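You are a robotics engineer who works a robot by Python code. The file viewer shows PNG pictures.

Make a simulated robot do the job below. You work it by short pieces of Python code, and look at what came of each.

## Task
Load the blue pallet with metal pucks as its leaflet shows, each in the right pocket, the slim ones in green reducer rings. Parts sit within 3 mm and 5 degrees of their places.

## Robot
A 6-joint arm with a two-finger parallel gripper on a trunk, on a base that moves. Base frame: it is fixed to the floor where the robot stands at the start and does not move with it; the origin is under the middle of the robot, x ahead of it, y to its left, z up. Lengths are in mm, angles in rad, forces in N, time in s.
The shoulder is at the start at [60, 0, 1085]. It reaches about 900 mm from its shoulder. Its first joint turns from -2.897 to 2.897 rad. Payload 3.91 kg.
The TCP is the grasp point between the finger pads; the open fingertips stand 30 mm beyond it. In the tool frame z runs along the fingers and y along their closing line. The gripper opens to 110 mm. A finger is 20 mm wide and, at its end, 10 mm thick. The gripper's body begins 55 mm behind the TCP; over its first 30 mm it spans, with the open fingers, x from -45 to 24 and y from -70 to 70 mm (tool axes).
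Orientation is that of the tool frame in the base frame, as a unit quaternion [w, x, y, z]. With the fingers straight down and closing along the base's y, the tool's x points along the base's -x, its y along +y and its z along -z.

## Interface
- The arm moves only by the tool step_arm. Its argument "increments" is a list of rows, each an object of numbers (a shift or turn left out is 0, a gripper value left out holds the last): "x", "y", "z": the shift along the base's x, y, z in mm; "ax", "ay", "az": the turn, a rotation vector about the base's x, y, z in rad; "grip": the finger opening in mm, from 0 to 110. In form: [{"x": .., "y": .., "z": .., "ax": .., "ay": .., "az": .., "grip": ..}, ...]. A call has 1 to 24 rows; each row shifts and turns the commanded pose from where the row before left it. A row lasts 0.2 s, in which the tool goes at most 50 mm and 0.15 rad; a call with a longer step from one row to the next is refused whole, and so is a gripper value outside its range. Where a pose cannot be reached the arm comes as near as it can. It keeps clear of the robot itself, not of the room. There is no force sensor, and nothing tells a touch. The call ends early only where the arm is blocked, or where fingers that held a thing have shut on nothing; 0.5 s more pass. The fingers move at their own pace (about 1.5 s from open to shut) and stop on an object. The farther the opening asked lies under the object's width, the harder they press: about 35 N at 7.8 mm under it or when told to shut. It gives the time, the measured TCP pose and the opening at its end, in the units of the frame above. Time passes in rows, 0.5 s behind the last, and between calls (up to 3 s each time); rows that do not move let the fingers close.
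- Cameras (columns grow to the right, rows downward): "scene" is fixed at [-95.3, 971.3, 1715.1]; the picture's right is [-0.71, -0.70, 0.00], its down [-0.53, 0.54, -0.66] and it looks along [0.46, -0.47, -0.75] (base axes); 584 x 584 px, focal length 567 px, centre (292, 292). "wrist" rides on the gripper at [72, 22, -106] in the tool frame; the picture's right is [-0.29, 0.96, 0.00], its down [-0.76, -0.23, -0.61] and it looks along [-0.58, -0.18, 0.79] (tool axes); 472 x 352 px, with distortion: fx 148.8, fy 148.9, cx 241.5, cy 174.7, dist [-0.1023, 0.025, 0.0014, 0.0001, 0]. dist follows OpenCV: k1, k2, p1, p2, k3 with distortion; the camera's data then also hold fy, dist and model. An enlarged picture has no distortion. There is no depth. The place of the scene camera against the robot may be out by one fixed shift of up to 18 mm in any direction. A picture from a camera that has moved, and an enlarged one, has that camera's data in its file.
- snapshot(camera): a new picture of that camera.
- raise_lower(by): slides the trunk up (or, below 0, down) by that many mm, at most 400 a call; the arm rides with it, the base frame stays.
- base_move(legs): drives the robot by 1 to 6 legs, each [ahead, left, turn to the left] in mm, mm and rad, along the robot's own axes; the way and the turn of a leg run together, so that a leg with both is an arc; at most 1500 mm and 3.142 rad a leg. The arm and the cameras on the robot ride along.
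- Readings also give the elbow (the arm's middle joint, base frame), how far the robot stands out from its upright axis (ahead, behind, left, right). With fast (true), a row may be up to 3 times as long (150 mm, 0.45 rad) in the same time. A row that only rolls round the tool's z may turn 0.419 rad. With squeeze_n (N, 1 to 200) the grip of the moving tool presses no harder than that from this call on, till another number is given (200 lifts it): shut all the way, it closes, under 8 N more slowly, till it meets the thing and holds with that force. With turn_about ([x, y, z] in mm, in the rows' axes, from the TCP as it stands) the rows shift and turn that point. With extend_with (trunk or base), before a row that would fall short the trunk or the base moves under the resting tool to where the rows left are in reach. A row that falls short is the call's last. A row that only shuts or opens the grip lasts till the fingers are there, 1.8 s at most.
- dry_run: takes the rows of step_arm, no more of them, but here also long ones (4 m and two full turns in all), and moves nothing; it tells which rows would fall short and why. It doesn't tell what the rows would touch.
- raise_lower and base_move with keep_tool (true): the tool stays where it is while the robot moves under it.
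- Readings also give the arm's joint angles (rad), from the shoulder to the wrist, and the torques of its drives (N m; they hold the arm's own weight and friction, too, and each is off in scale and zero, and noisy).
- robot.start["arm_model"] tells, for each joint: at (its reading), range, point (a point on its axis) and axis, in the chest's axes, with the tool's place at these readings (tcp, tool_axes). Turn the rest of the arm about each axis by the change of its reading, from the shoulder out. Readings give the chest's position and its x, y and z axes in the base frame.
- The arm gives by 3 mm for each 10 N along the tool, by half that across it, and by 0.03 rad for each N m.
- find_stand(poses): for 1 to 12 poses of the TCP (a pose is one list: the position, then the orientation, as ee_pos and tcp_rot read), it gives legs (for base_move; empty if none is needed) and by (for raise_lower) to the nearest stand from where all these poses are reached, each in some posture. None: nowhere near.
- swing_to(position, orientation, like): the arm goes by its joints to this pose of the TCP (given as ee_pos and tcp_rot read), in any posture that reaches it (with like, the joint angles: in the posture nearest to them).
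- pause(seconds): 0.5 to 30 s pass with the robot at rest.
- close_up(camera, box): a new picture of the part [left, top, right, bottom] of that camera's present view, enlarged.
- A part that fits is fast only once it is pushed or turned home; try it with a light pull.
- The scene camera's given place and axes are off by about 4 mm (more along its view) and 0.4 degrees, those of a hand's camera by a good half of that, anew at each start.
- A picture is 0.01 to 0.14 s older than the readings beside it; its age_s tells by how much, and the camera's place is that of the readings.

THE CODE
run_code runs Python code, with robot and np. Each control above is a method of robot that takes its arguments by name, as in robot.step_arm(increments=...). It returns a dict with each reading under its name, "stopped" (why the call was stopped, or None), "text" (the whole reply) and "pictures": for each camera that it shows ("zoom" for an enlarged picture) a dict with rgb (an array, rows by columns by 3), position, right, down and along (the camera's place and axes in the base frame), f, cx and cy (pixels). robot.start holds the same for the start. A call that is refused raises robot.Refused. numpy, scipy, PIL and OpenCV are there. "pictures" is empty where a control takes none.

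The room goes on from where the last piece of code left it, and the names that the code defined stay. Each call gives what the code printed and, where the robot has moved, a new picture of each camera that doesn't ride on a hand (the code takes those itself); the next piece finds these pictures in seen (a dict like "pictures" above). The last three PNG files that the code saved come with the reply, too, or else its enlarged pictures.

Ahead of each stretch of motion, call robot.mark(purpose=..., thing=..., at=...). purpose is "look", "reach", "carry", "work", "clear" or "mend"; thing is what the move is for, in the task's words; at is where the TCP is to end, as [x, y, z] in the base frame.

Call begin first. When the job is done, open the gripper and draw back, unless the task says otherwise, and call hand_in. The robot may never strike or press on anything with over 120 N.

Request:
begin()

```text
The code runs in /workdir/runs/start0.
time: 0.0
ee_pos: [358.0, -17.2, 1211.1]
tcp_rot: [0.001, 0.0, 1.0, -0.001]
opening: 110.0
joint angles: [0.058, -0.021, 0.0, 1.595, 0.0, 1.567, -0.058]
joint torques: [0.22, -5.38, -0.07, -7.89, 0.03, -0.03, 0.04]
elbow: [21.8, 1.3, 1448.0]
trunk travel left (down, up): [-525.0, 65.0]
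robot x, y, heading: [1.2, -5.4, 0.005]
stands out: [403.0, 296.0, 296.0, 296.0]
chest position: [-0.2, 1.5, 1084.6]
chest axes: [[1.0, 0.0, -0.0001], [0.0, 1.0, -0.0004], [0.0001, 0.0004, 1.0]]
at 0 s; pictures: scene
```

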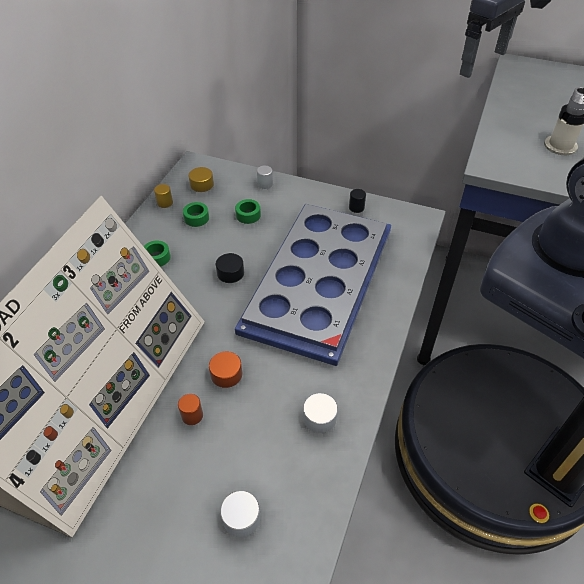

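```python
from PIL import Image
import cv2
s=robot.start
for k,v in s.items():
    if k!='pictures': print(k,v)
for c,p in s['pictures'].items():
    print(c,{k:(v if k!='rgb' else v.shape) for k,v in p.items()})
def save(p,name): Image.fromarray(np.asarray(p['rgb']).astype(np.uint8)).save(name)
r=robot.close_up(camera='scene',box=[0,190,210,400]); save(r['pictures']['zoom'],'a.png')
print({k:(v if k!='rgb' else v.shape) for k,v in r['pictures']['zoom'].items()})
r=robot.close_up(camera='scene',box=[0,340,200,540]); save(r['pictures']['zoom'],'b.png')
r=robot.snapshot(camera='wrist'); save(r['pictures']['wrist'],'c.png')
print({k:(v if k!='rgb' else v.shape) for k,v in r['pictures']['wrist'].items()})
```

```text
stopped None
text time: 0.0
ee_pos: [358.0, -17.2, 1211.1]
tcp_rot: [0.001, 0.0, 1.0, -0.001]
opening: 110.0
joint angles: [0.058, -0.021, 0.0, 1.595, 0.0, 1.567, -0.058]
joint torques: [0.22, -5.38, -0.07, -7.89, 0.03, -0.03, 0.04]
elbow: [21.8, 1.3, 1448.0]
trunk travel left (down, up): [-525.0, 65.0]
robot x, y, heading: [1.2, -5.4, 0.005]
stands out: [403.0, 296.0, 296.0, 296.0]
chest position: [-0.2, 1.5, 1084.6]
chest axes: [[1.0, 0.0, -0.0001], [0.0, 1.0, -0.0004], [0.0001, 0.0004, 1.0]]
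time 0.0
ee_pos [358.0, -17.2, 1211.1]
tcp_rot [0.001, 0.0, 1.0, -0.001]
opening 110.0
joint angles [0.058, -0.021, 0.0, 1.595, 0.0, 1.567, -0.058]
joint torques [0.22, -5.38, -0.07, -7.89, 0.03, -0.03, 0.04]
elbow [21.8, 1.3, 1448.0]
trunk travel left (down, up) [-525.0, 65.0]
robot x, y, heading [1.2, -5.4, 0.005]
stands out [403.0, 296.0, 296.0, 296.0]
chest position [-0.2, 1.5, 1084.6]
chest axes [[1.0, 0.0, -0.0001], [0.0, 1.0, -0.0004], [0.0001, 0.0004, 1.0]]
arm_model {'at': [0.05794, -0.02147, 0.0, 1.59558, -0.00017, 1.56748, -0.05794], 'range': [[-2.86234, 2.86234], [-1.46608, 2.05949], [0.0, 0.0], [0.03491, 2.6529], [-2.86234, 2.86234], [-2.00713, 2.00713], [-3.00197, 3.00197]], 'point': [[59.9, -0.4, -165.5], [59.9, -0.5, 0.2], [57.5, -0.4, 109.3], [22.1, 1.5, 363.4], [129.3, -4.7, 333.1], [357.4, -17.9, 332.4], [357.4, -17.9, 262.4]], 'axis': [[0.0001, 0.0004, -1.0], [0.0579, 0.9983, 0.0005], [0.0, 0.0, 0.0], [0.0579, 0.9983, 0.0005], [0.9983, -0.0579, -0.0032], [0.0579, 0.9983, 0.0004], [0.0002, 0.0003, -1.0]], 'slides': [False, False, False, False, False, False, False], 'tcp': [357.5, -17.8, 127.4], 'tool_axes': [[-1.0, 0.0, -0.0002], [0.0, 1.0, 0.0003], [0.0002, 0.0003, -1.0]]}
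scene {'position': array([ -95.3,  971.3, 1715.1]), 'right': array([-0.7139, -0.7003,  0.    ]), 'down': array([-0.5282,  0.5384, -0.6567]), 'along': array([ 0.4598, -0.4688, -0.7542]), 'f': 567.1, 'cx': 292.0, 'cy': 292.0, 'age_s': 0.051, 'rgb': (584, 584, 3)}
wrist {'position': array([ 284.7,    5.3, 1318.8]), 'right': array([ 0.2902,  0.957 , -0.001 ]), 'down': array([ 0.7602, -0.2299,  0.6077]), 'along': array([ 0.5813, -0.1771, -0.7941]), 'f': 148.8, 'cx': 241.5, 'cy': 174.7, 'fy': 148.9, 'dist': array([-1.023e-01,  2.500e-02,  1.400e-03,  1.000e-04,  0.000e+00]), 'model': 'radial', 'age_s': 0.032, 'rgb': (352, 472, 3)}
{'position': array([ -95.3,  971.3, 1715.1]), 'right': array([-0.7139, -0.7003,  0.    ]), 'down': array([-0.5282,  0.5384, -0.6567]), 'along': array([ 0.4598, -0.4688, -0.7542]), 'f': 1577.2, 'cx': 812.0, 'cy': 283.7, 'age_s': 0.051, 'rgb': (584, 584, 3)}
{'position': array([ 284.7,    5.3, 1318.8]), 'right': array([ 0.2902,  0.957 , -0.001 ]), 'down': array([ 0.7602, -0.2299,  0.6077]), 'along': array([ 0.5813, -0.1771, -0.7941]), 'f': 148.8, 'cx': 241.5, 'cy': 174.7, 'fy': 148.9, 'dist': array([-1.023e-01,  2.500e-02,  1.400e-03,  1.000e-04,  0.000e+00]), 'model': 'radial', 'age_s': 0.032, 'rgb': (352, 472, 3)}
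at 0 s; pictures: a.png, b.png, c.png
```

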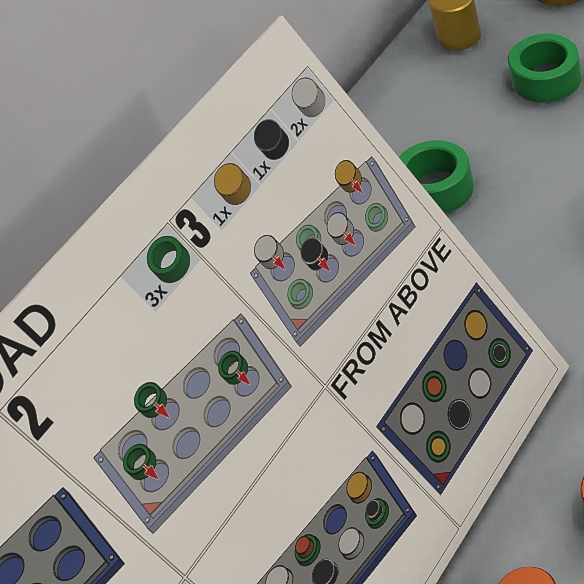

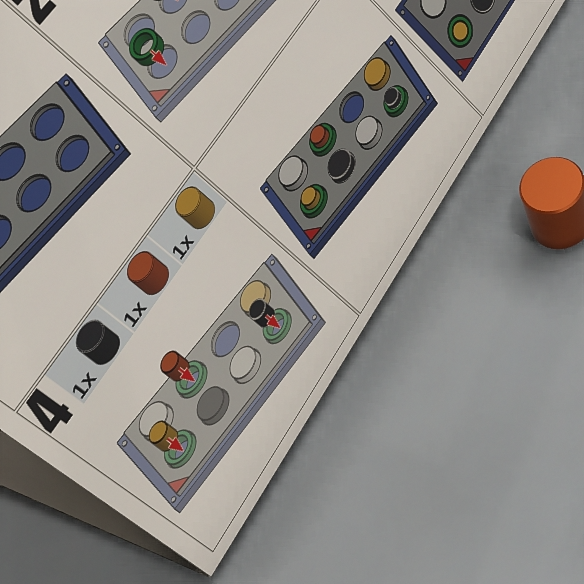

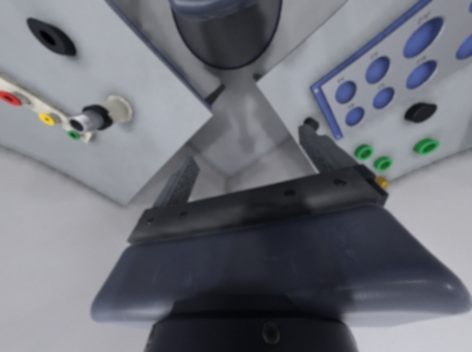

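```python
def zoom(box,name,cam='scene'):
    r=robot.close_up(camera=cam,box=box); p=r['pictures']['zoom']; 
    if name: save(p,name)
    return p
zoom([110,270,210,370],'a.png')
zoom([60,210,160,310],'b.png')
zoom([15,400,125,520],'c.png')
```

```text
at 0 s; pictures: a.png, b.png, c.png
```

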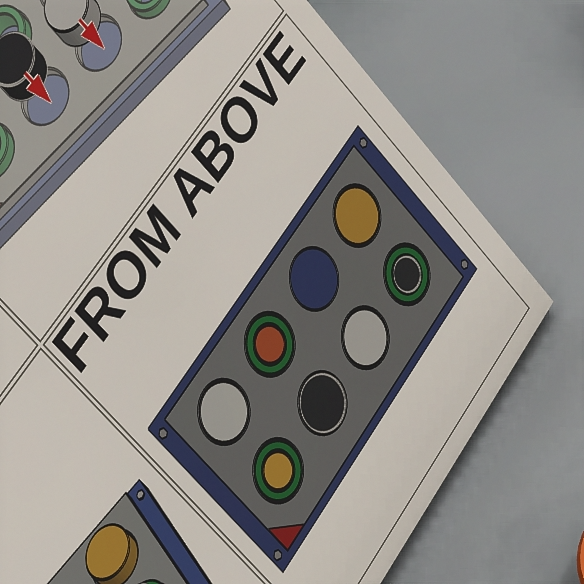

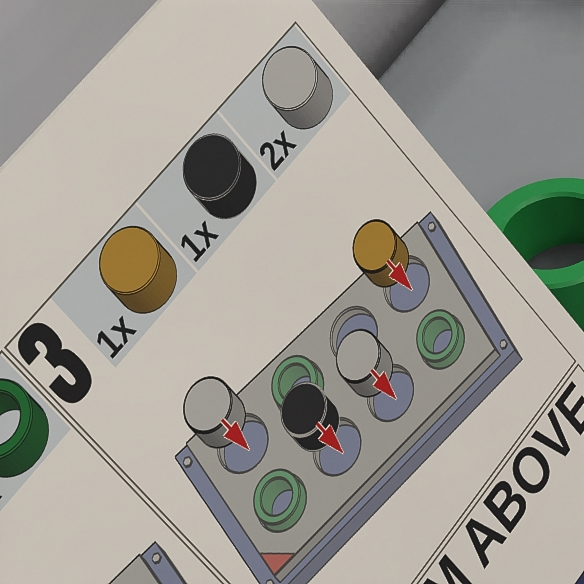

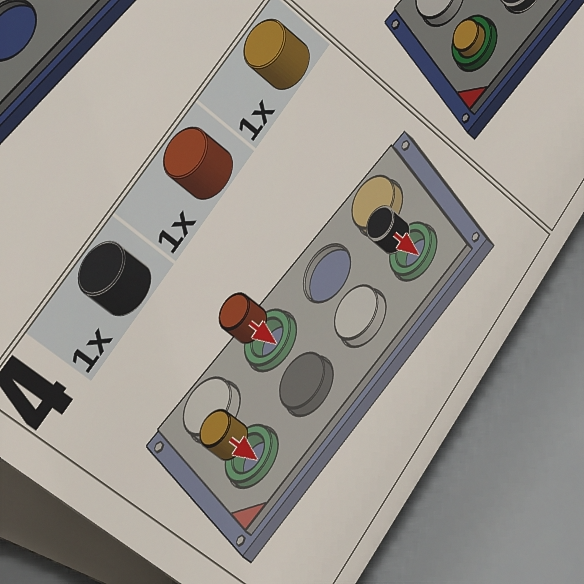

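```python
zoom([225,190,405,370],'a.png')
zoom([135,150,285,300],'b.png')
zoom([165,340,365,540],'c.png')
```

```text
at 0 s; pictures: a.png, b.png, c.png
```

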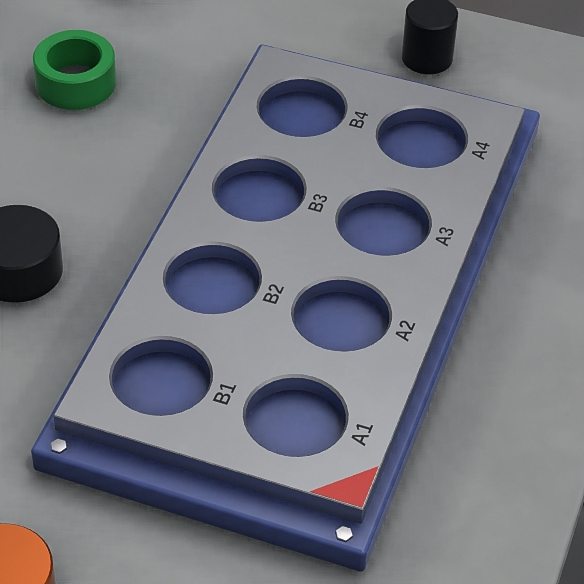

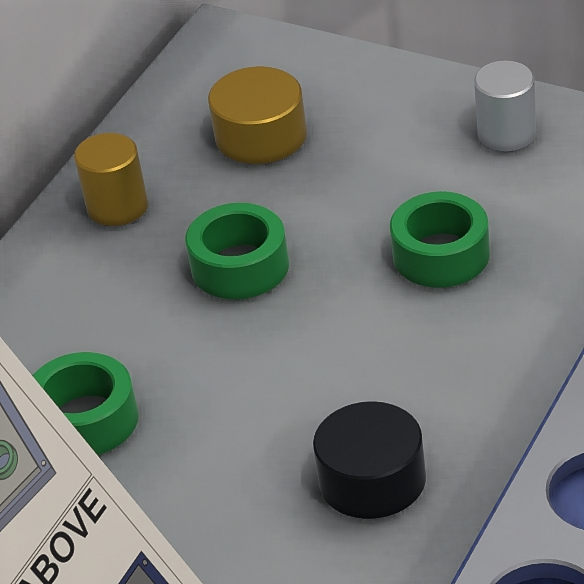

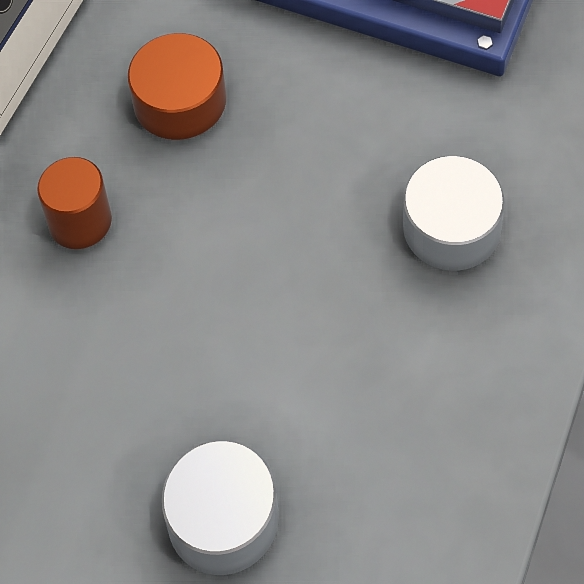

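```python
def ray(p,u,v):
    if 'dist' in p and p.get('dist') is not None:
        K=np.array([[p['f'],0,p['cx']],[0,p.get('fy',p['f']),p['cy']],[0,0,1.]])
        x,y=cv2.undistortPointsIter(np.array([[[u,v]]],float),K,np.array(p['dist']),None,None,(3,100,1e-9))[0,0]
    else:
        x=(u-p['cx'])/p['f']; y=(v-p['cy'])/p.get('fy',p['f'])
    d=np.array(p['along'])+x*np.array(p['right'])+y*np.array(p['down'])
    return np.array(p['position'],float),d/np.linalg.norm(d)
def onz(p,u,v,z):
    o,d=ray(p,u,v); return o+d*(z-o[2])/d[2]
def info(p): return {k:(v if k!='rgb' else v.shape) for k,v in p.items()}
W0a=zoom([300,0,472,150],'a.png','wrist'); print(info(W0a))
W0b=zoom([330,80,460,200],'b.png','wrist'); print(info(W0b))
S0g=zoom([440,0,560,120],'c.png'); print(info(S0g))
```

```text
{'position': array([ 284.7,    5.3, 1318.8]), 'right': array([ 0.2902,  0.957 , -0.001 ]), 'down': array([ 0.7602, -0.2299,  0.6077]), 'along': array([ 0.5813, -0.1771, -0.7941]), 'f': 305.4, 'cx': -84.2, 'cy': 402.5, 'age_s': 0.032, 'rgb': (351, 472, 3)}
{'position': array([ 284.7,    5.3, 1318.8]), 'right': array([ 0.2902,  0.957 , -0.001 ]), 'down': array([ 0.7602, -0.2299,  0.6077]), 'along': array([ 0.5813, -0.1771, -0.7941]), 'f': 390.3, 'cx': -201.0, 'cy': 278.5, 'age_s': 0.032, 'rgb': (351, 472, 3)}
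{'position': array([ -95.3,  971.3, 1715.1]), 'right': array([-0.7139, -0.7003,  0.    ]), 'down': array([-0.5282,  0.5384, -0.6567]), 'along': array([ 0.4598, -0.4688, -0.7542]), 'f': 2760.1, 'cx': -720.3, 'cy': 1421.1, 'age_s': 0.051, 'rgb': (584, 584, 3)}
at 0 s; pictures: a.png, b.png, c.png
```

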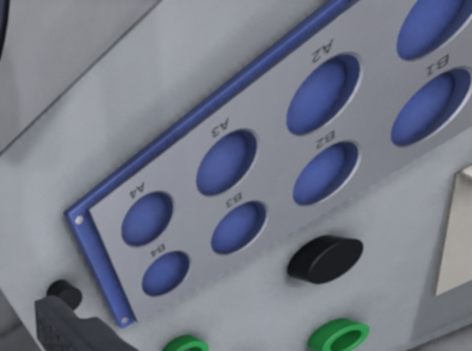

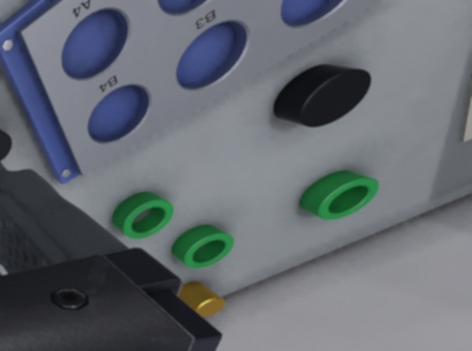

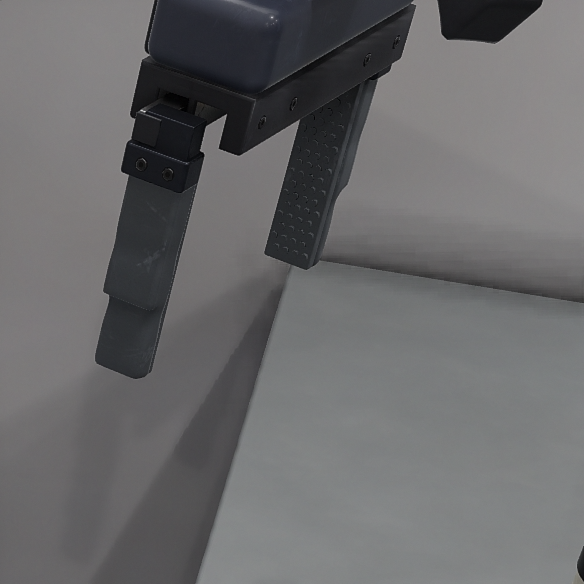

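```python
def tri(rays):
    A=np.zeros((3,3));b=np.zeros(3)
    for o,d in rays:
        M=np.eye(3)-np.outer(d,d);A+=M;b+=M@o
    x=np.linalg.solve(A,b)
    return x,[round(float(np.linalg.norm((np.eye(3)-np.outer(d,d))@(x-o))),1) for o,d in rays]
def proj(p,X):
    X=np.atleast_2d(np.array(X,float))-p['position']
    x=X@p['right']/(X@p['along']); y=X@p['down']/(X@p['along'])
    if p.get('dist') is not None:
        k1,k2,p1,p2,k3=p['dist'];r2=x*x+y*y;g=1+k1*r2+k2*r2**2+k3*r2**3
        x,y=x*g+2*p1*x*y+p2*(r2+2*x*x),y*g+p1*(r2+2*y*y)+2*p2*x*y
    return np.stack([p['cx']+p['f']*x,p['cy']+p.get('fy',p['f'])*y],1)
np.set_printoptions(suppress=True,precision=2,linewidth=160)
SP=zoom([225,190,405,370],None)
sp={'A4':(421.5,135.5),'B4':(302,106),'A3':(383,220.5),'B3':(259,188),'A2':(341.5,313.5),'B2':(212,278),'A1':(295.5,415.5),'B1':(161,376)}
wp={'A4':(147,219),'B4':(166,273),'A3':(227,161),'B3':(240,227),'A2':(324,93),'B2':(326,173),'B1':(432,106)}
for k in wp: print(k,*tri([ray(SP,*sp[k]),ray(W0a,*wp[k])]))
print(proj(S0g,[[358+10,-17.2+55+10,1181.1],[358-10,-17.2+55+10,1181.1],[358-10,-17.2+55,1181.1],[368,-17.2-55,1181.1],[348,-17.2-55,1181.1],[348,-17.2-65,1181.1]]))
```

```text
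A4 [415.61 254.88 901.69] [7.0, 7.0]
B4 [489.79 288.47 900.84] [7.2, 7.2]
A3 [382.45 329.69 901.47] [7.6, 7.6]
B3 [457.19 363.47 901.32] [7.0, 7.0]
A2 [350.29 404.31 901.16] [7.1, 7.1]
B2 [425.32 437.83 900.31] [6.9, 6.9]
B1 [392.41 512.55 900.39] [7.0, 7.0]
[[111.32 391.36]
 [156.59 410.3 ]
 [171.17 400.61]
 [278.9  282.41]
 [323.25 299.46]
 [336.37 290.73]]
at 0 s; pictures: 014_zoom.png
```

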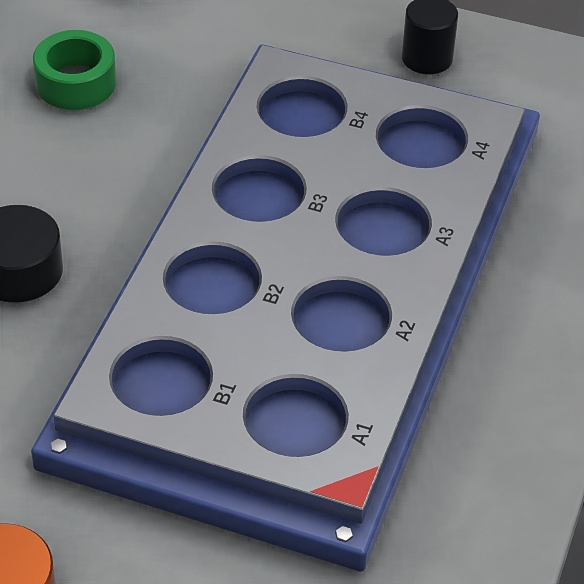

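```python
from scipy.optimize import least_squares
from scipy.spatial.transform import Rotation as Rot
def corr(p,dt,dr):
    q=dict(p);R=Rot.from_rotvec(dr).as_matrix()
    q['position']=p['position']+dt
    for k in('right','down','along'): q[k]=R@p[k]
    return q
ft=np.array([[368,-17.2+65,1181.1],[348,-17.2+65,1181.1],[368,-17.2-55,1181.1],[348,-17.2-55,1181.1]])
fo=np.array([[94,360],[141,379],[263,253],[307,270]])
keys=list(wp)
def res(x):
    dt,dr=x[:3],x[3:6];P=x[6:].reshape(-1,3);r=[dt/10,dr/0.005]
    r.append(((proj(corr(S0g,dt,dr),ft)-fo)/3).ravel())
    r.append(((proj(corr(SP,dt,dr),P)-np.array([sp[k] for k in keys]))/1).ravel())
    r.append(((proj(W0a,P)-np.array([wp[k] for k in keys]))/3).ravel())
    return np.concatenate(r)
x0=np.r_[np.zeros(6),np.concatenate([tri([ray(SP,*sp[k]),ray(W0a,*wp[k])])[0] for k in keys])]
sol=least_squares(res,x0,x_scale='jac');print(sol.x[:3],sol.x[3:6]*57.3);print(sol.x[6:].reshape(-1,3))
DT,DR=sol.x[:3],sol.x[3:6]
S=robot.start['pictures']['scene']
px={'ring1':(248,210),'ring2':(196,214),'ring3':(157,253),'brassW':(201,179),'brassS':(164,195),'aluS':(265,177),'blackS':(357,200),'blackW':(230,268),'copW':(226,369),'copS':(191,409),'alu1':(320,413),'alu2':(240,514)}
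SZ={}
for k,(u,v) in px.items():
    SZ[k]=zoom([u-48,v-48,u+48,v+48],None)
    print(k,onz(corr(S,DT,DR),u,v,880))
for k,(u,v) in sp.items():
    u=int(225+u*180/584);v=int(190+v*180/584)
    SZ[k]=zoom([u-48,v-48,u+48,v+48],None)
for n,(u,v) in dict(tc1=(444,211),tc2=(331,583),tc3=(188,151),leafR=(204,322),leafL=(72,537),oc1=(464,176),oc2=(499,54),oc3=(560,193)).items(): print(n,onz(corr(S,DT,DR),u,v,865))
print('leg',onz(corr(S,DT,DR),424,363,0))
m=np.vstack([np.hstack([SZ[k]['rgb'][146:438,146:438] for k in list(px)[i*4:i*4+4]]) for i in range(3)])
Image.fromarray(m).save('a.png'); save(SZ['A1'],'b.png')
```

```text
[-8.55  1.1  -6.56] [-0.02  0.24  0.02]
[[411.12 256.24 894.59]
 [485.28 289.46 894.26]
 [378.04 331.87 895.16]
 [452.33 364.87 894.92]
 [345.17 406.76 895.03]
 [420.11 439.58 894.09]
 [387.11 514.68 894.59]]
ring1 [633.81 355.81 880.  ]
ring2 [705.07 444.92 880.  ]
ring3 [668.28 577.61 880.  ]
brassW [792.37 358.73 880.  ]
brassS [806.99 454.76 880.  ]
aluS [691.64 248.51 880.  ]
blackS [484.54 160.38 880.  ]
blackW [529.91 500.42 880.  ]
copW [354.69 664.32 880.  ]
copS [336.96 755.79 880.  ]
alu1 [181.37 612.81 880.  ]
alu2 [153.39 813.65 880.  ]
tc1 [331.41  37.24 865.  ]
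tc2 [  0.64 786.22 865.  ]
tc3 [918.65 298.76 865.  ]
leafR [471.39 618.71 865.  ]
leafL [ 305.14 1001.07  865.  ]
oc1 [ 370.13 -102.42  865.  ]
oc2 [ 632.73 -697.53  865.  ]
oc3 [ 175.83 -205.37  865.  ]
leg [ 353.72 -179.75    0.  ]
at 0 s; pictures: a.png, b.png
```

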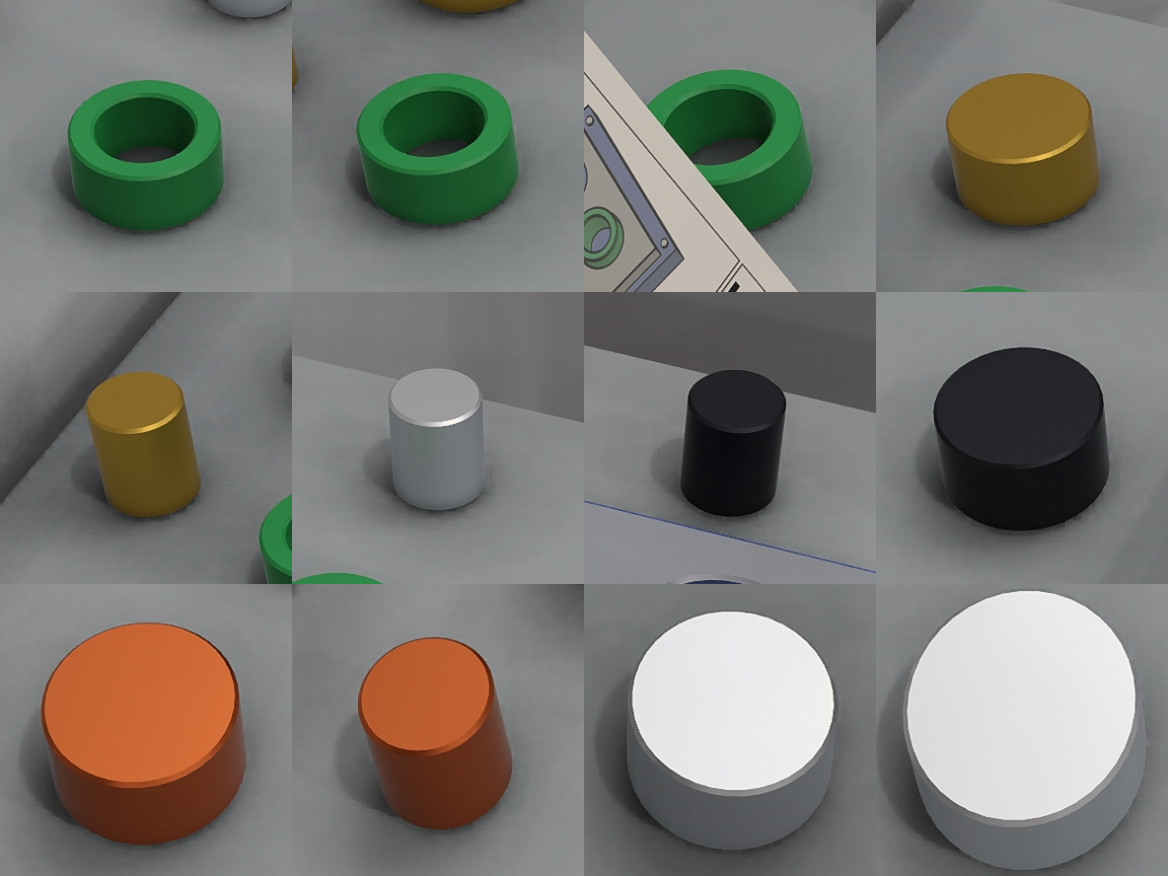

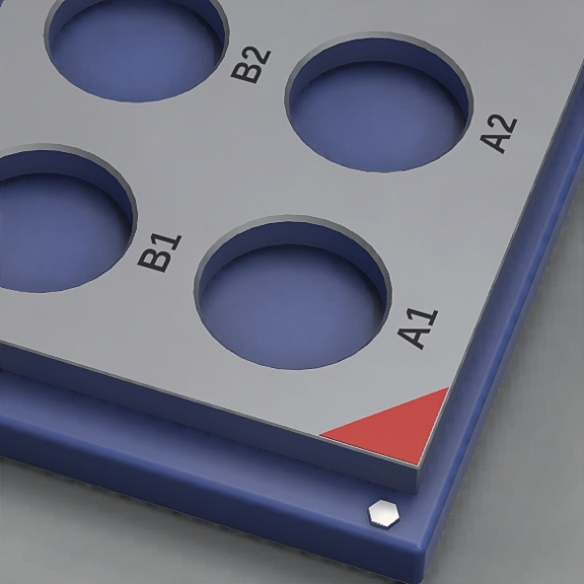

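```python
from scipy.ndimage import map_coordinates, gaussian_filter
from scipy.spatial import ConvexHull
TH=np.linspace(0,2*np.pi,180,endpoint=False)
def circ(c,r,z,th=TH): return np.stack([c[0]+r*np.cos(th),c[1]+r*np.sin(th),np.full(len(th),z)],1)
def cyl_pts(c,r,z0,h,ch=1.2): return np.vstack([circ(c,r-ch,z0),circ(c,r,z0+ch),circ(c,r,z0+h-ch),circ(c,r-ch,z0+h)])
def hull(uv): return uv[ConvexHull(uv).vertices]
def resample(poly,n=120):
    P=np.vstack([poly,poly[:1]]);L=np.r_[0,np.cumsum(np.linalg.norm(np.diff(P,axis=0),axis=1))]
    t=np.linspace(0,L[-1],n,endpoint=False);Q=np.stack([np.interp(t,L,P[:,0]),np.interp(t,L,P[:,1])],1)
    T=np.roll(Q,-1,0)-np.roll(Q,1,0);N=np.stack([T[:,1],-T[:,0]],1);N/=np.linalg.norm(N,axis=1)[:,None]
    if np.mean(np.sum(N*(Q-Q.mean(0)),1))<0:N=-N
    return Q,N
def edges(img,Q,N,w,feat=None,sig=0.8):
    f=img.astype(float) if feat is None else feat(img.astype(float))[...,None]
    f=gaussian_filter(f,(sig,sig,0))
    s=np.arange(-w,w+.01,0.25);U=Q[:,None,:]+s[None,:,None]*N[:,None,:]
    pr=np.stack([map_coordinates(f[...,c],[U[...,1]-.5,U[...,0]-.5],order=3,mode='nearest') for c in range(f.shape[2])],-1)
    g=np.linalg.norm(np.gradient(pr,axis=1),axis=2)*4
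    i=g.argmax(1);E=Q+s[i][:,None]*N;st=g.max(1)
    ok=(i>0)&(i<len(s)-1)&(E[:,0]>2)&(E[:,1]>2)&(E[:,0]<img.shape[1]-2)&(E[:,1]<img.shape[0]-2)
    return E,st,ok
def sdist(poly,E):
    A=poly;B=np.roll(poly,-1,0);T=B-A;N=np.stack([T[:,1],-T[:,0]],1);N/=np.linalg.norm(N,axis=1)[:,None]+1e-12
    if np.mean(np.sum(N*(A-A.mean(0)),1))<0:N=-N
    return (E@N.T-np.sum(A*N,1)).max(1)
def fit_sil(p,model,x0,ws=(12,6,3),feat=None,thr=3,mask=None):
    x=np.array(x0,float)
    for w in ws:
        Q,N=resample(hull(proj(p,model(x))))
        E,st,ok=edges(p['rgb'],Q,N,w,feat);ok&=st>thr
        if mask is not None: ok&=mask(E)
        E=E[ok]
        s=least_squares(lambda x:sdist(hull(proj(p,model(x))),E),x,loss='cauchy',f_scale=0.6,diff_step=None);x=s.x
    return x,E,s.fun
def draw(p,curves,pts=None,sc=1):
    im=cv2.resize(np.ascontiguousarray(p['rgb']),None,fx=sc,fy=sc,interpolation=cv2.INTER_CUBIC)
    for c in curves: cv2.polylines(im,[np.round((c*sc-.5)*16).astype(np.int32)],True,(255,0,255),1,cv2.LINE_AA,4)
    if pts is not None:
        for e in pts: cv2.circle(im,tuple(int(a) for a in np.round((e*sc-.5)*16)),16,(255,255,0),-1,cv2.LINE_AA,4)
    return im
green=lambda a:a[...,1]-0.5*(a[...,0]+a[...,2])
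warm=lambda a:a[...,0]-a[...,2]
ZT=860.
fits={};ims=[]
for k,(u,v) in px.items():
    p=corr(SZ[k],DT,DR)
    r,h=(17,45) if k.endswith('S') else ((27,28) if k.startswith('ring') else (27,35))
    c=onz(corr(S,DT,DR),u,v,ZT+h/2)
    feat=green if k.startswith('ring') else (warm if k[:3] in('bra','cop') else None)
    model=lambda x:cyl_pts(x[:2],x[2],ZT,x[3])
    x,E,f=fit_sil(p,model,[c[0],c[1],r,h],feat=feat)
    fits[k]=x;print(k,x,len(E),np.median(abs(f)))
    ims.append(draw(p,[hull(proj(p,model(x)))],E)[132:452,132:452])
Image.fromarray(np.vstack([np.hstack(ims[i*4:i*4+4]) for i in range(3)])).save('a.png')
ims=[];ZP=894.6
for k,(u,v) in sp.items():
    p=corr(SZ[k],DT,DR);c=onz(corr(SP,DT,DR),u,v,ZP)
    model=lambda x:circ(x[:2],x[2],ZP)
    x,E,f=fit_sil(p,model,[c[0],c[1],29.5],ws=(4,3,2),thr=2)
    fits[k]=x;print(k,x,len(E),np.median(abs(f)))
    ims.append(draw(p,[hull(proj(p,model(x)))],E)[132:452,132:452])
Image.fromarray(np.vstack([np.hstack(ims[i*4:i*4+4]) for i in range(2)])).save('b.png')
SC=zoom([290,290,386,386],'c.png')
```

```text
ring1 [636.42 353.76  27.77  25.75] 120 0.0924880250281035
ring2 [710.91 441.17  27.76  25.69] 120 0.23163329917748854
ring3 [673.93 577.08  27.61  25.93] 75 0.015243767000669095
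brassW [794.68 356.6   27.54  31.89] 120 0.23825764777693337
brassS [803.19 458.36  17.62  42.  ] 120 0.23770821547525145
aluS [690.24 250.25  17.82  41.82] 111 0.21132597846963108
blackS [481.12 163.22  17.82  42.02] 120 0.24204863876181548
blackW [532.69 498.2   27.74  31.98] 119 0.02371611840860055
copW [356.36 663.68  27.77  31.77] 115 0.2274766752075834
copS [335.68 757.09  17.74  42.24] 118 0.25427016340390196
alu1 [182.08 611.78  26.73  35.47] 102 0.2562508788055595
alu2 [153.14 812.61  26.6   37.28] 104 0.23325316564547904
A4 [410.67 256.36  29.73] 118 0.2469789599323775
B4 [485.09 289.58  29.7 ] 118 0.244651973059689
A3 [378.15 331.29  29.75] 114 0.23866804931881802
B3 [452.62 364.4   29.7 ] 118 0.24974063264432544
A2 [345.56 406.2   29.74] 120 0.24447674894784654
B2 [420.08 439.28  29.7 ] 113 0.2434896426414639
A1 [312.99 481.15  29.75] 120 0.24590457323517967
B1 [387.53 514.16  29.71] 120 0.2312484551855647
at 0 s; pictures: a.png, b.png, c.png
```

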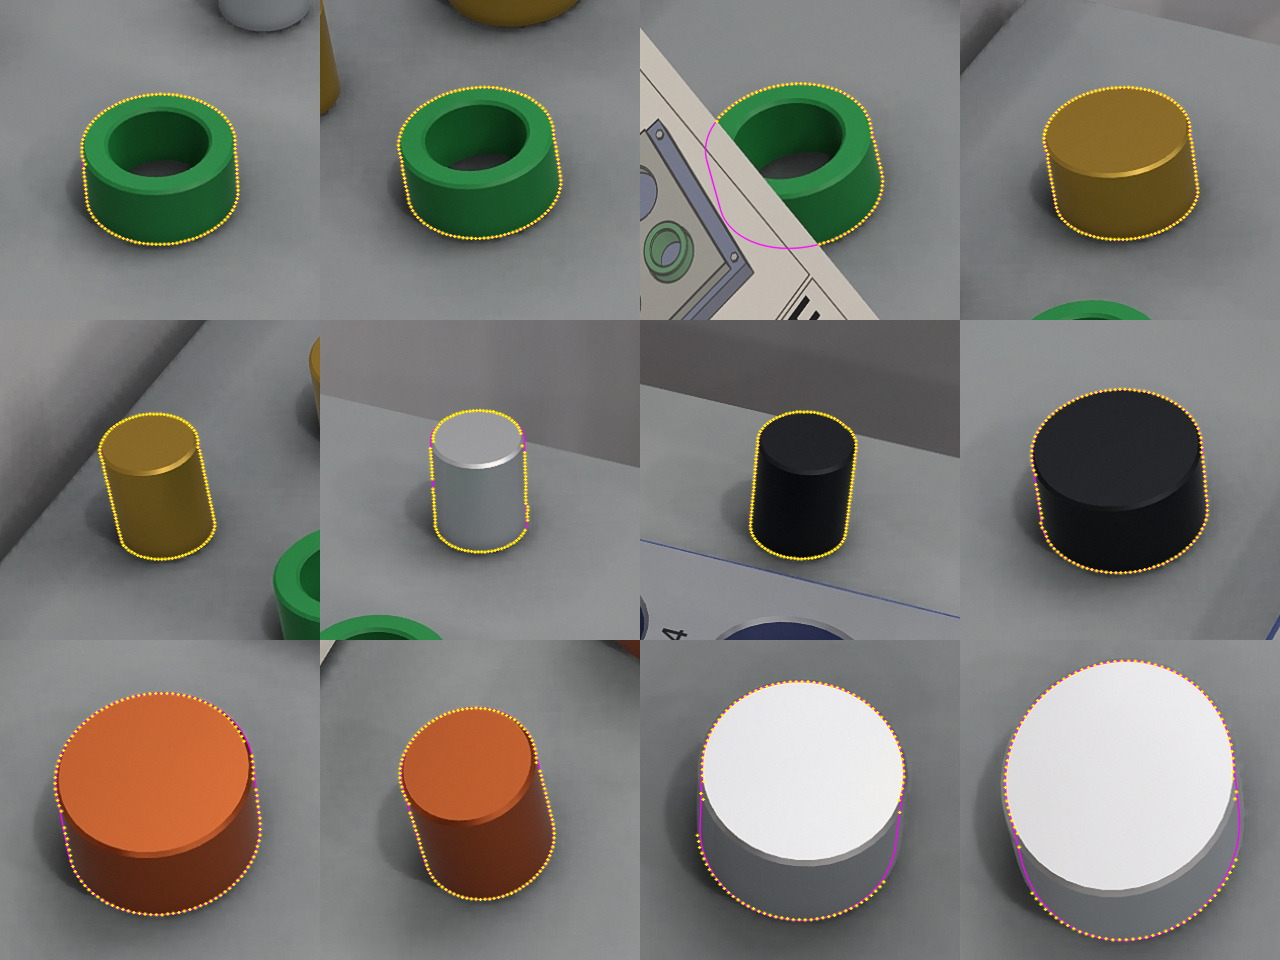

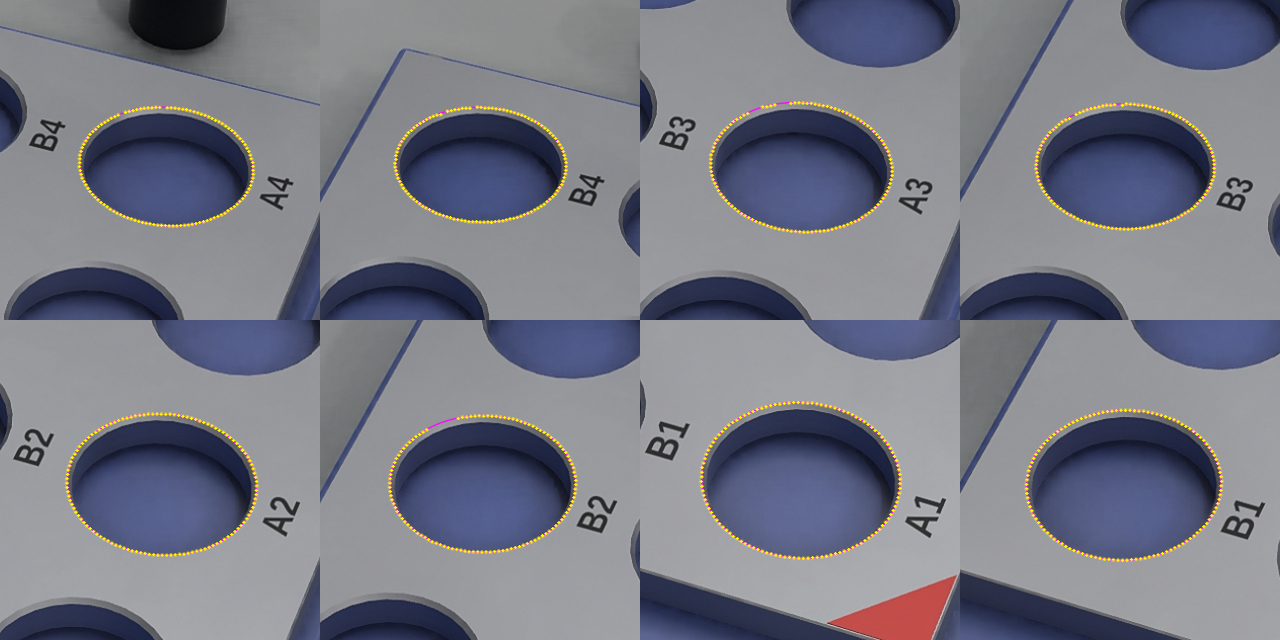

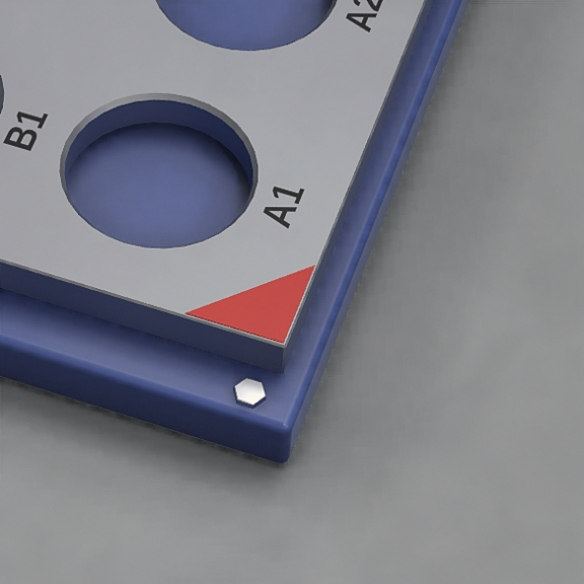

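```python
def zdrop(p,top,bot,z):
    X=onz(p,*top,z)
    s=least_squares(lambda h:(proj(p,X-[0,0,h[0]])[0]-bot),[10.]);return X,s.x[0],s.fun
p=corr(SC,DT,DR)
X,h,f=zdrop(p,(283,344),(283,372),ZP);print(X,h,f)
X,h2,f=zdrop(p,(289,428),(289,463),ZP-h);print(X,h2,f)
c=fits['A1']
p=corr(SZ['A1'],DT,DR)
im=draw(p,[proj(p,circ(c,28.3,ZP-1.5)),proj(p,circ(c,28.3,ZP-14))],sc=3)[580:1180,550:1250]
p=corr(SZ['ring1'],DT,DR);c=fits['ring1']
im2=draw(p,[proj(p,circ(c,19.7,ZT+25.8)),proj(p,circ(c,18.2,ZT+24.3)),proj(p,circ(c,18.2,ZT))],sc=3)[580:1180,550:1250]
Image.fromarray(np.hstack([im,im2])).save('a.png')
Sc=corr(S,DT,DR)
# leaflet: bottom edge on table; top corner
A=onz(Sc,204,322,ZT);B=onz(Sc,72,537,ZT);print(A,B,np.linalg.norm(A-B))
e=(B-A)/np.linalg.norm(B-A);o,d=ray(Sc,101,196);t=((A-o)@e)/(d@e);print('leaf top',o+t*d)
def Rz(a): return Rot.from_rotvec([0,0,a])
R0=Rot.from_quat([0,1,0,0])
def quat(R): q=R.as_quat();return [float(q[3]),*map(float,q[:3])]
poses=[[float(fits[k][0]),float(fits[k][1]),895.]+quat(Rz(0.41)*R0) for k in ['ring3','brassW','brassS','blackS','copS','alu1','alu2','A4','A1']]
print(robot.find_stand(poses=poses))
```

```text
[243.85 503.03 894.6 ] 13.812660702925916 [-2.77 -0.3 ]
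[228.95 515.96 880.79] 17.82368452321443 [-3.7  -0.42]
[474.8  616.61 860.  ] [ 307.56 1001.24  860.  ] 419.41276667260036
leaf top [ 613.71  677.01 1119.42]
{'stopped': None, 'text': 'legs: None\nby: None', 'legs': None, 'by': None, 'pictures': {}}
at 0 s; pictures: scene, a.png
```

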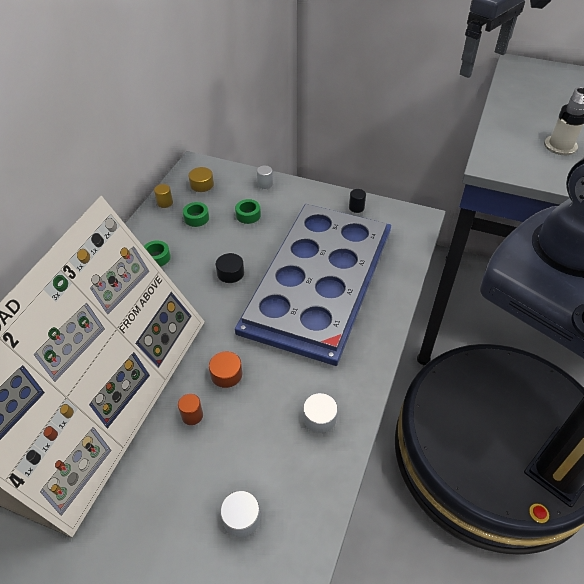

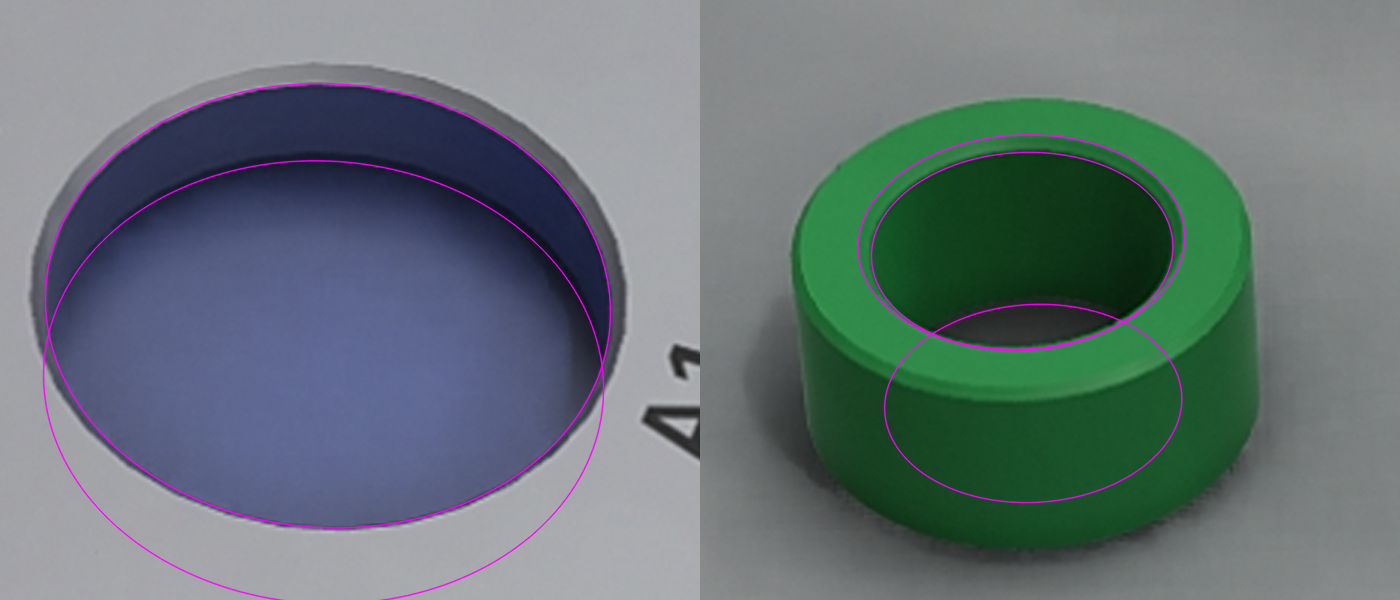

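```python
Z1=zoom([384,140,584,340],'a.png');Z2=zoom([344,330,584,570],'b.png')
Z3=zoom([130,0,330,150],'c.png','wrist');print(info(Z3))
for z in(800,850,900):
    print(z,[onz(Sc,*q,z) for q in[(482,283),(497,247),(530,210),(583,335)]])
```

```text
{'position': array([ 284.7,    5.3, 1318.8]), 'right': array([ 0.29,  0.96, -0.  ]), 'down': array([ 0.76, -0.23,  0.61]), 'along': array([ 0.58, -0.18, -0.79]), 'f': 304.6, 'cx': 261.9, 'cy': 401.4, 'age_s': 0.032, 'rgb': (351, 472, 3)}
800 [array([172.11, 103.41, 800.  ]), array([207.63, -16.17, 800.  ]), array([ 218.41, -184.86,  800.  ]), array([-46.97,  82.46, 800.  ])]
850 [array([156.92, 151.24, 850.  ]), array([190.49,  38.24, 850.  ]), array([ 200.67, -121.17,  850.  ]), array([-50.1 , 131.43, 850.  ])]
900 [array([141.73, 199.06, 900.  ]), array([173.35,  92.64, 900.  ]), array([182.94, -57.49, 900.  ]), array([-53.23, 180.41, 900.  ])]
at 0 s; pictures: a.png, b.png, c.png
```

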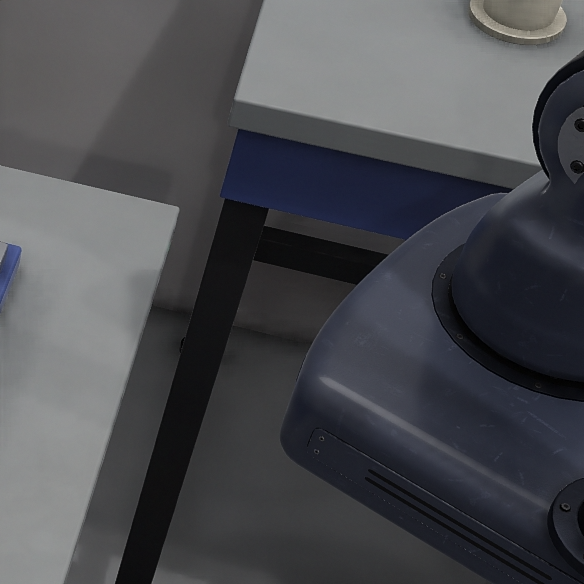

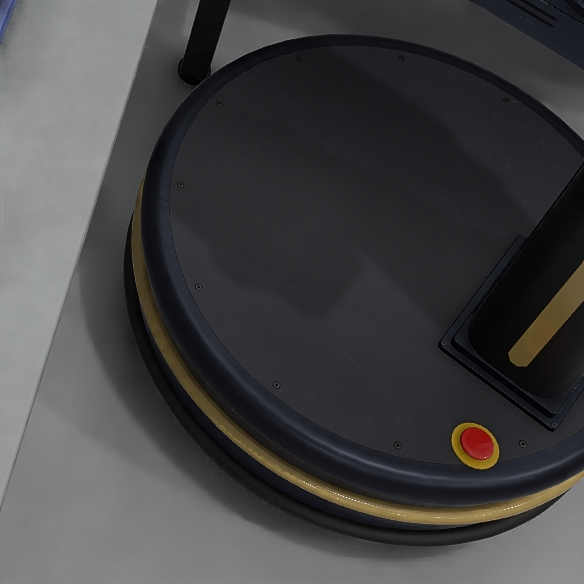

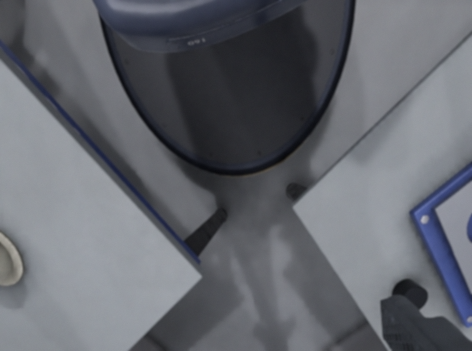

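```python
ang=np.arctan2(*(fits['B4'][:2]+fits['B1'][:2]-fits['A4'][:2]-fits['A1'][:2])[::-1]); dd=fits['A1'][:2]-fits['A4'][:2];print(ang,np.arctan2(dd[1],dd[0])-np.pi/2)
ANG=0.412
U=np.array([np.cos(ANG),np.sin(ANG)]);V=np.array([-np.sin(ANG),np.cos(ANG)])
uv=lambda X:np.array([X[:2]@U,X[:2]@V])
print('leg foot',onz(Z3,294,190,0),uv(onz(Z3,294,190,0)))
print('other leg',onz(Z3,221,212,0),uv(onz(Z3,221,212,0)))
print('corner',onz(Z3,293,207,862),uv(onz(Z3,293,207,862)), uv(onz(Z3,470,32,862)))
for z in (820,860,900):print(z,[onz(Z3,*q,z) for q in[(100,15),(140,50),(195,47),(260,22),(300,2)]])
for q in [(200,263),(100,150),(0,45)]: print(onz(Z3,*q,780),uv(onz(Z3,*q,780)))
for k in fits: print(k,uv(fits[k]))
Z4=zoom([220,20,300,80],'a.png','wrist')
AM=robot.start['arm_model']
def fk(q):
    T=np.eye(4)
    for i in range(7):
        a=np.array(AM['axis'][i]);
        if not a.any(): continue
        R=Rot.from_rotvec(a/np.linalg.norm(a)*(q[i]-AM['at'][i])).as_matrix();p=np.array(AM['point'][i])
        M=np.eye(4);M[:3,:3]=R;M[:3,3]=p-R@p;T=T@M
    return (T@np.r_[AM['tcp'],1])[:3],T[:3,:3]@np.array(AM['tool_axes']).T
print(robot.dry_run(increments=[dict(x=200,y=400,z=-250,az=0.41)]))
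```

```text
0.4183616688138706 0.4099210682571208
leg foot [376.11  95.65   0.  ] [382.94 -62.96]
other leg [ 363.08 -177.75    0.  ] [ 261.52 -308.27]
corner [333.3   31.32 862.  ] [ 317.95 -104.77] [314.32 114.31]
820 [array([ 113.39, -120.36,  820.  ]), array([147.27, -93.1 , 820.  ]), array([162.76, -34.51, 820.  ]), array([166.55,  38.52, 820.  ]), array([165.82,  81.81, 820.  ])]
860 [array([ 127.13, -110.28,  860.  ]), array([158.29, -85.21, 860.  ]), array([172.54, -31.32, 860.  ]), array([176.02,  35.85, 860.  ]), array([175.35,  75.68, 860.  ])]
900 [array([ 140.87, -100.2 ,  900.  ]), array([169.31, -77.31, 900.  ]), array([182.32, -28.13, 900.  ]), array([185.5 ,  33.19, 900.  ]), array([184.89,  69.54, 900.  ])]
[ 373.79 -129.21  780.  ] [ 290.77 -268.07]
[ 201.34 -201.05  780.  ] [ 103.98 -264.85]
[  84.95 -256.51  780.  ] [ -24.88 -269.06]
ring1 [724.82  69.31]
ring2 [828.09 119.58]
ring3 [848.62 258.92]
brassW [870.98   8.54]
brassS [919.53  98.37]
aluS [732.69 -47.09]
blackS [506.22 -43.09]
blackW [687.61 243.2 ]
copW [592.3  465.44]
copS [610.76 559.32]
alu1 [411.82 487.67]
alu2 [465.72 683.29]
A4 [478.96  70.46]
B4 [560.46  71.1 ]
A3 [479.17 152.14]
B3 [560.66 152.66]
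A2 [479.31 233.83]
B2 [560.84 234.3 ]
A1 [479.47 315.56]
B1 [561.   315.95]
{'stopped': None, 'text': 'every row is in reach', 'every row is in reach': '', 'pictures': {}}
at 0 s; pictures: scene, a.png
```

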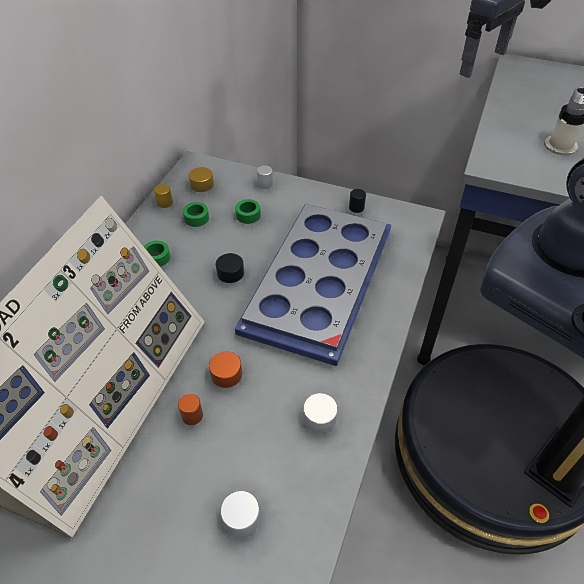

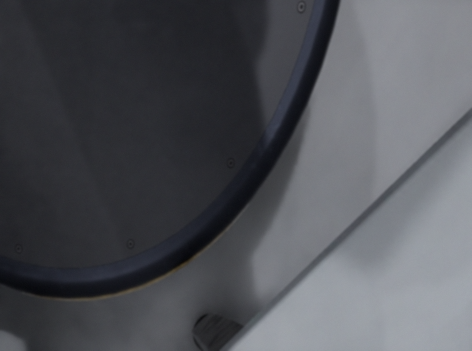

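```python
tgt=112*U+190*V;th=ANG
c,s_=np.cos(th/2),np.sin(th/2)
al=np.array([[c,s_],[-s_,c]])@tgt/(np.sin(th/2)/(th/2));print(tgt,al)
e=tgt+358*U-17*V
robot.mark(purpose='reach',thing='green reducer ring',at=[float(e[0]),float(e[1]),1211.])
last=robot.base_move(legs=[[float(al[0]),float(al[1]),th]]);print(last['text'],last['stopped'])
W1=robot.snapshot(camera='wrist')['pictures']['wrist'];save(W1,'a.png');print(info(W1))
```

```text
[ 26.54 218.95] [ 71.27 210.38]
time: 1.9
ee_pos: [362.6, 342.6, 1211.2]
tcp_rot: [0.0, -0.202, 0.979, 0.0]
opening: 110.0
joint angles: [0.056, -0.023, 0.0, 1.597, -0.002, 1.567, -0.056]
joint torques: [0.22, -5.73, 0.09, -7.7, 0.07, -0.05, 0.03]
elbow: [47.8, 228.5, 1451.8]
trunk travel left (down, up): [-525.0, 65.0]
robot x, y, heading: [24.7, 218.1, 0.407]
stands out: [403.0, 296.0, 296.0, 296.0]
chest position: [27.8, 217.1, 1085.5]
chest axes: [[0.9177, 0.3972, -0.0001], [-0.3972, 0.9177, -0.0005], [-0.0001, 0.0005, 1.0]] None
{'position': array([ 286.7,  336.8, 1318.6]), 'right': array([-0.11,  0.99, -0.  ]), 'down': array([0.79, 0.09, 0.61]), 'along': array([ 0.6 ,  0.07, -0.79]), 'f': 148.8, 'cx': 241.5, 'cy': 174.7, 'fy': 148.9, 'dist': array([-0.1 ,  0.03,  0.  ,  0.  ,  0.  ]), 'model': 'radial', 'age_s': 0.03, 'rgb': (352, 472, 3)}
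at 2 s; pictures: scene, a.png
```

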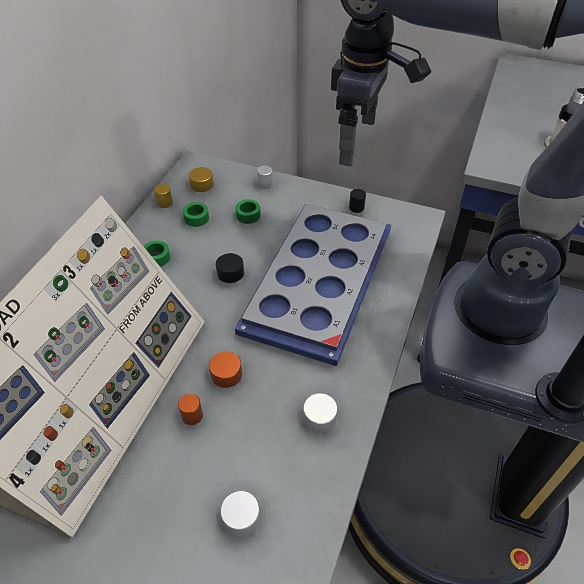

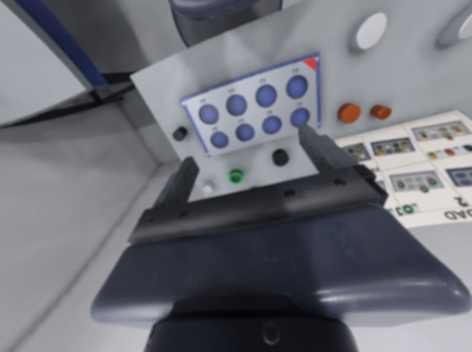

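```python
POSE1=last
W1p=zoom([175,45,330,160],'a.png','wrist')
zoom([380,100,472,230],'b.png','wrist')
S1g=zoom([300,75,396,171],'c.png')
```

```text
at 2 s; pictures: a.png, b.png, c.png
```

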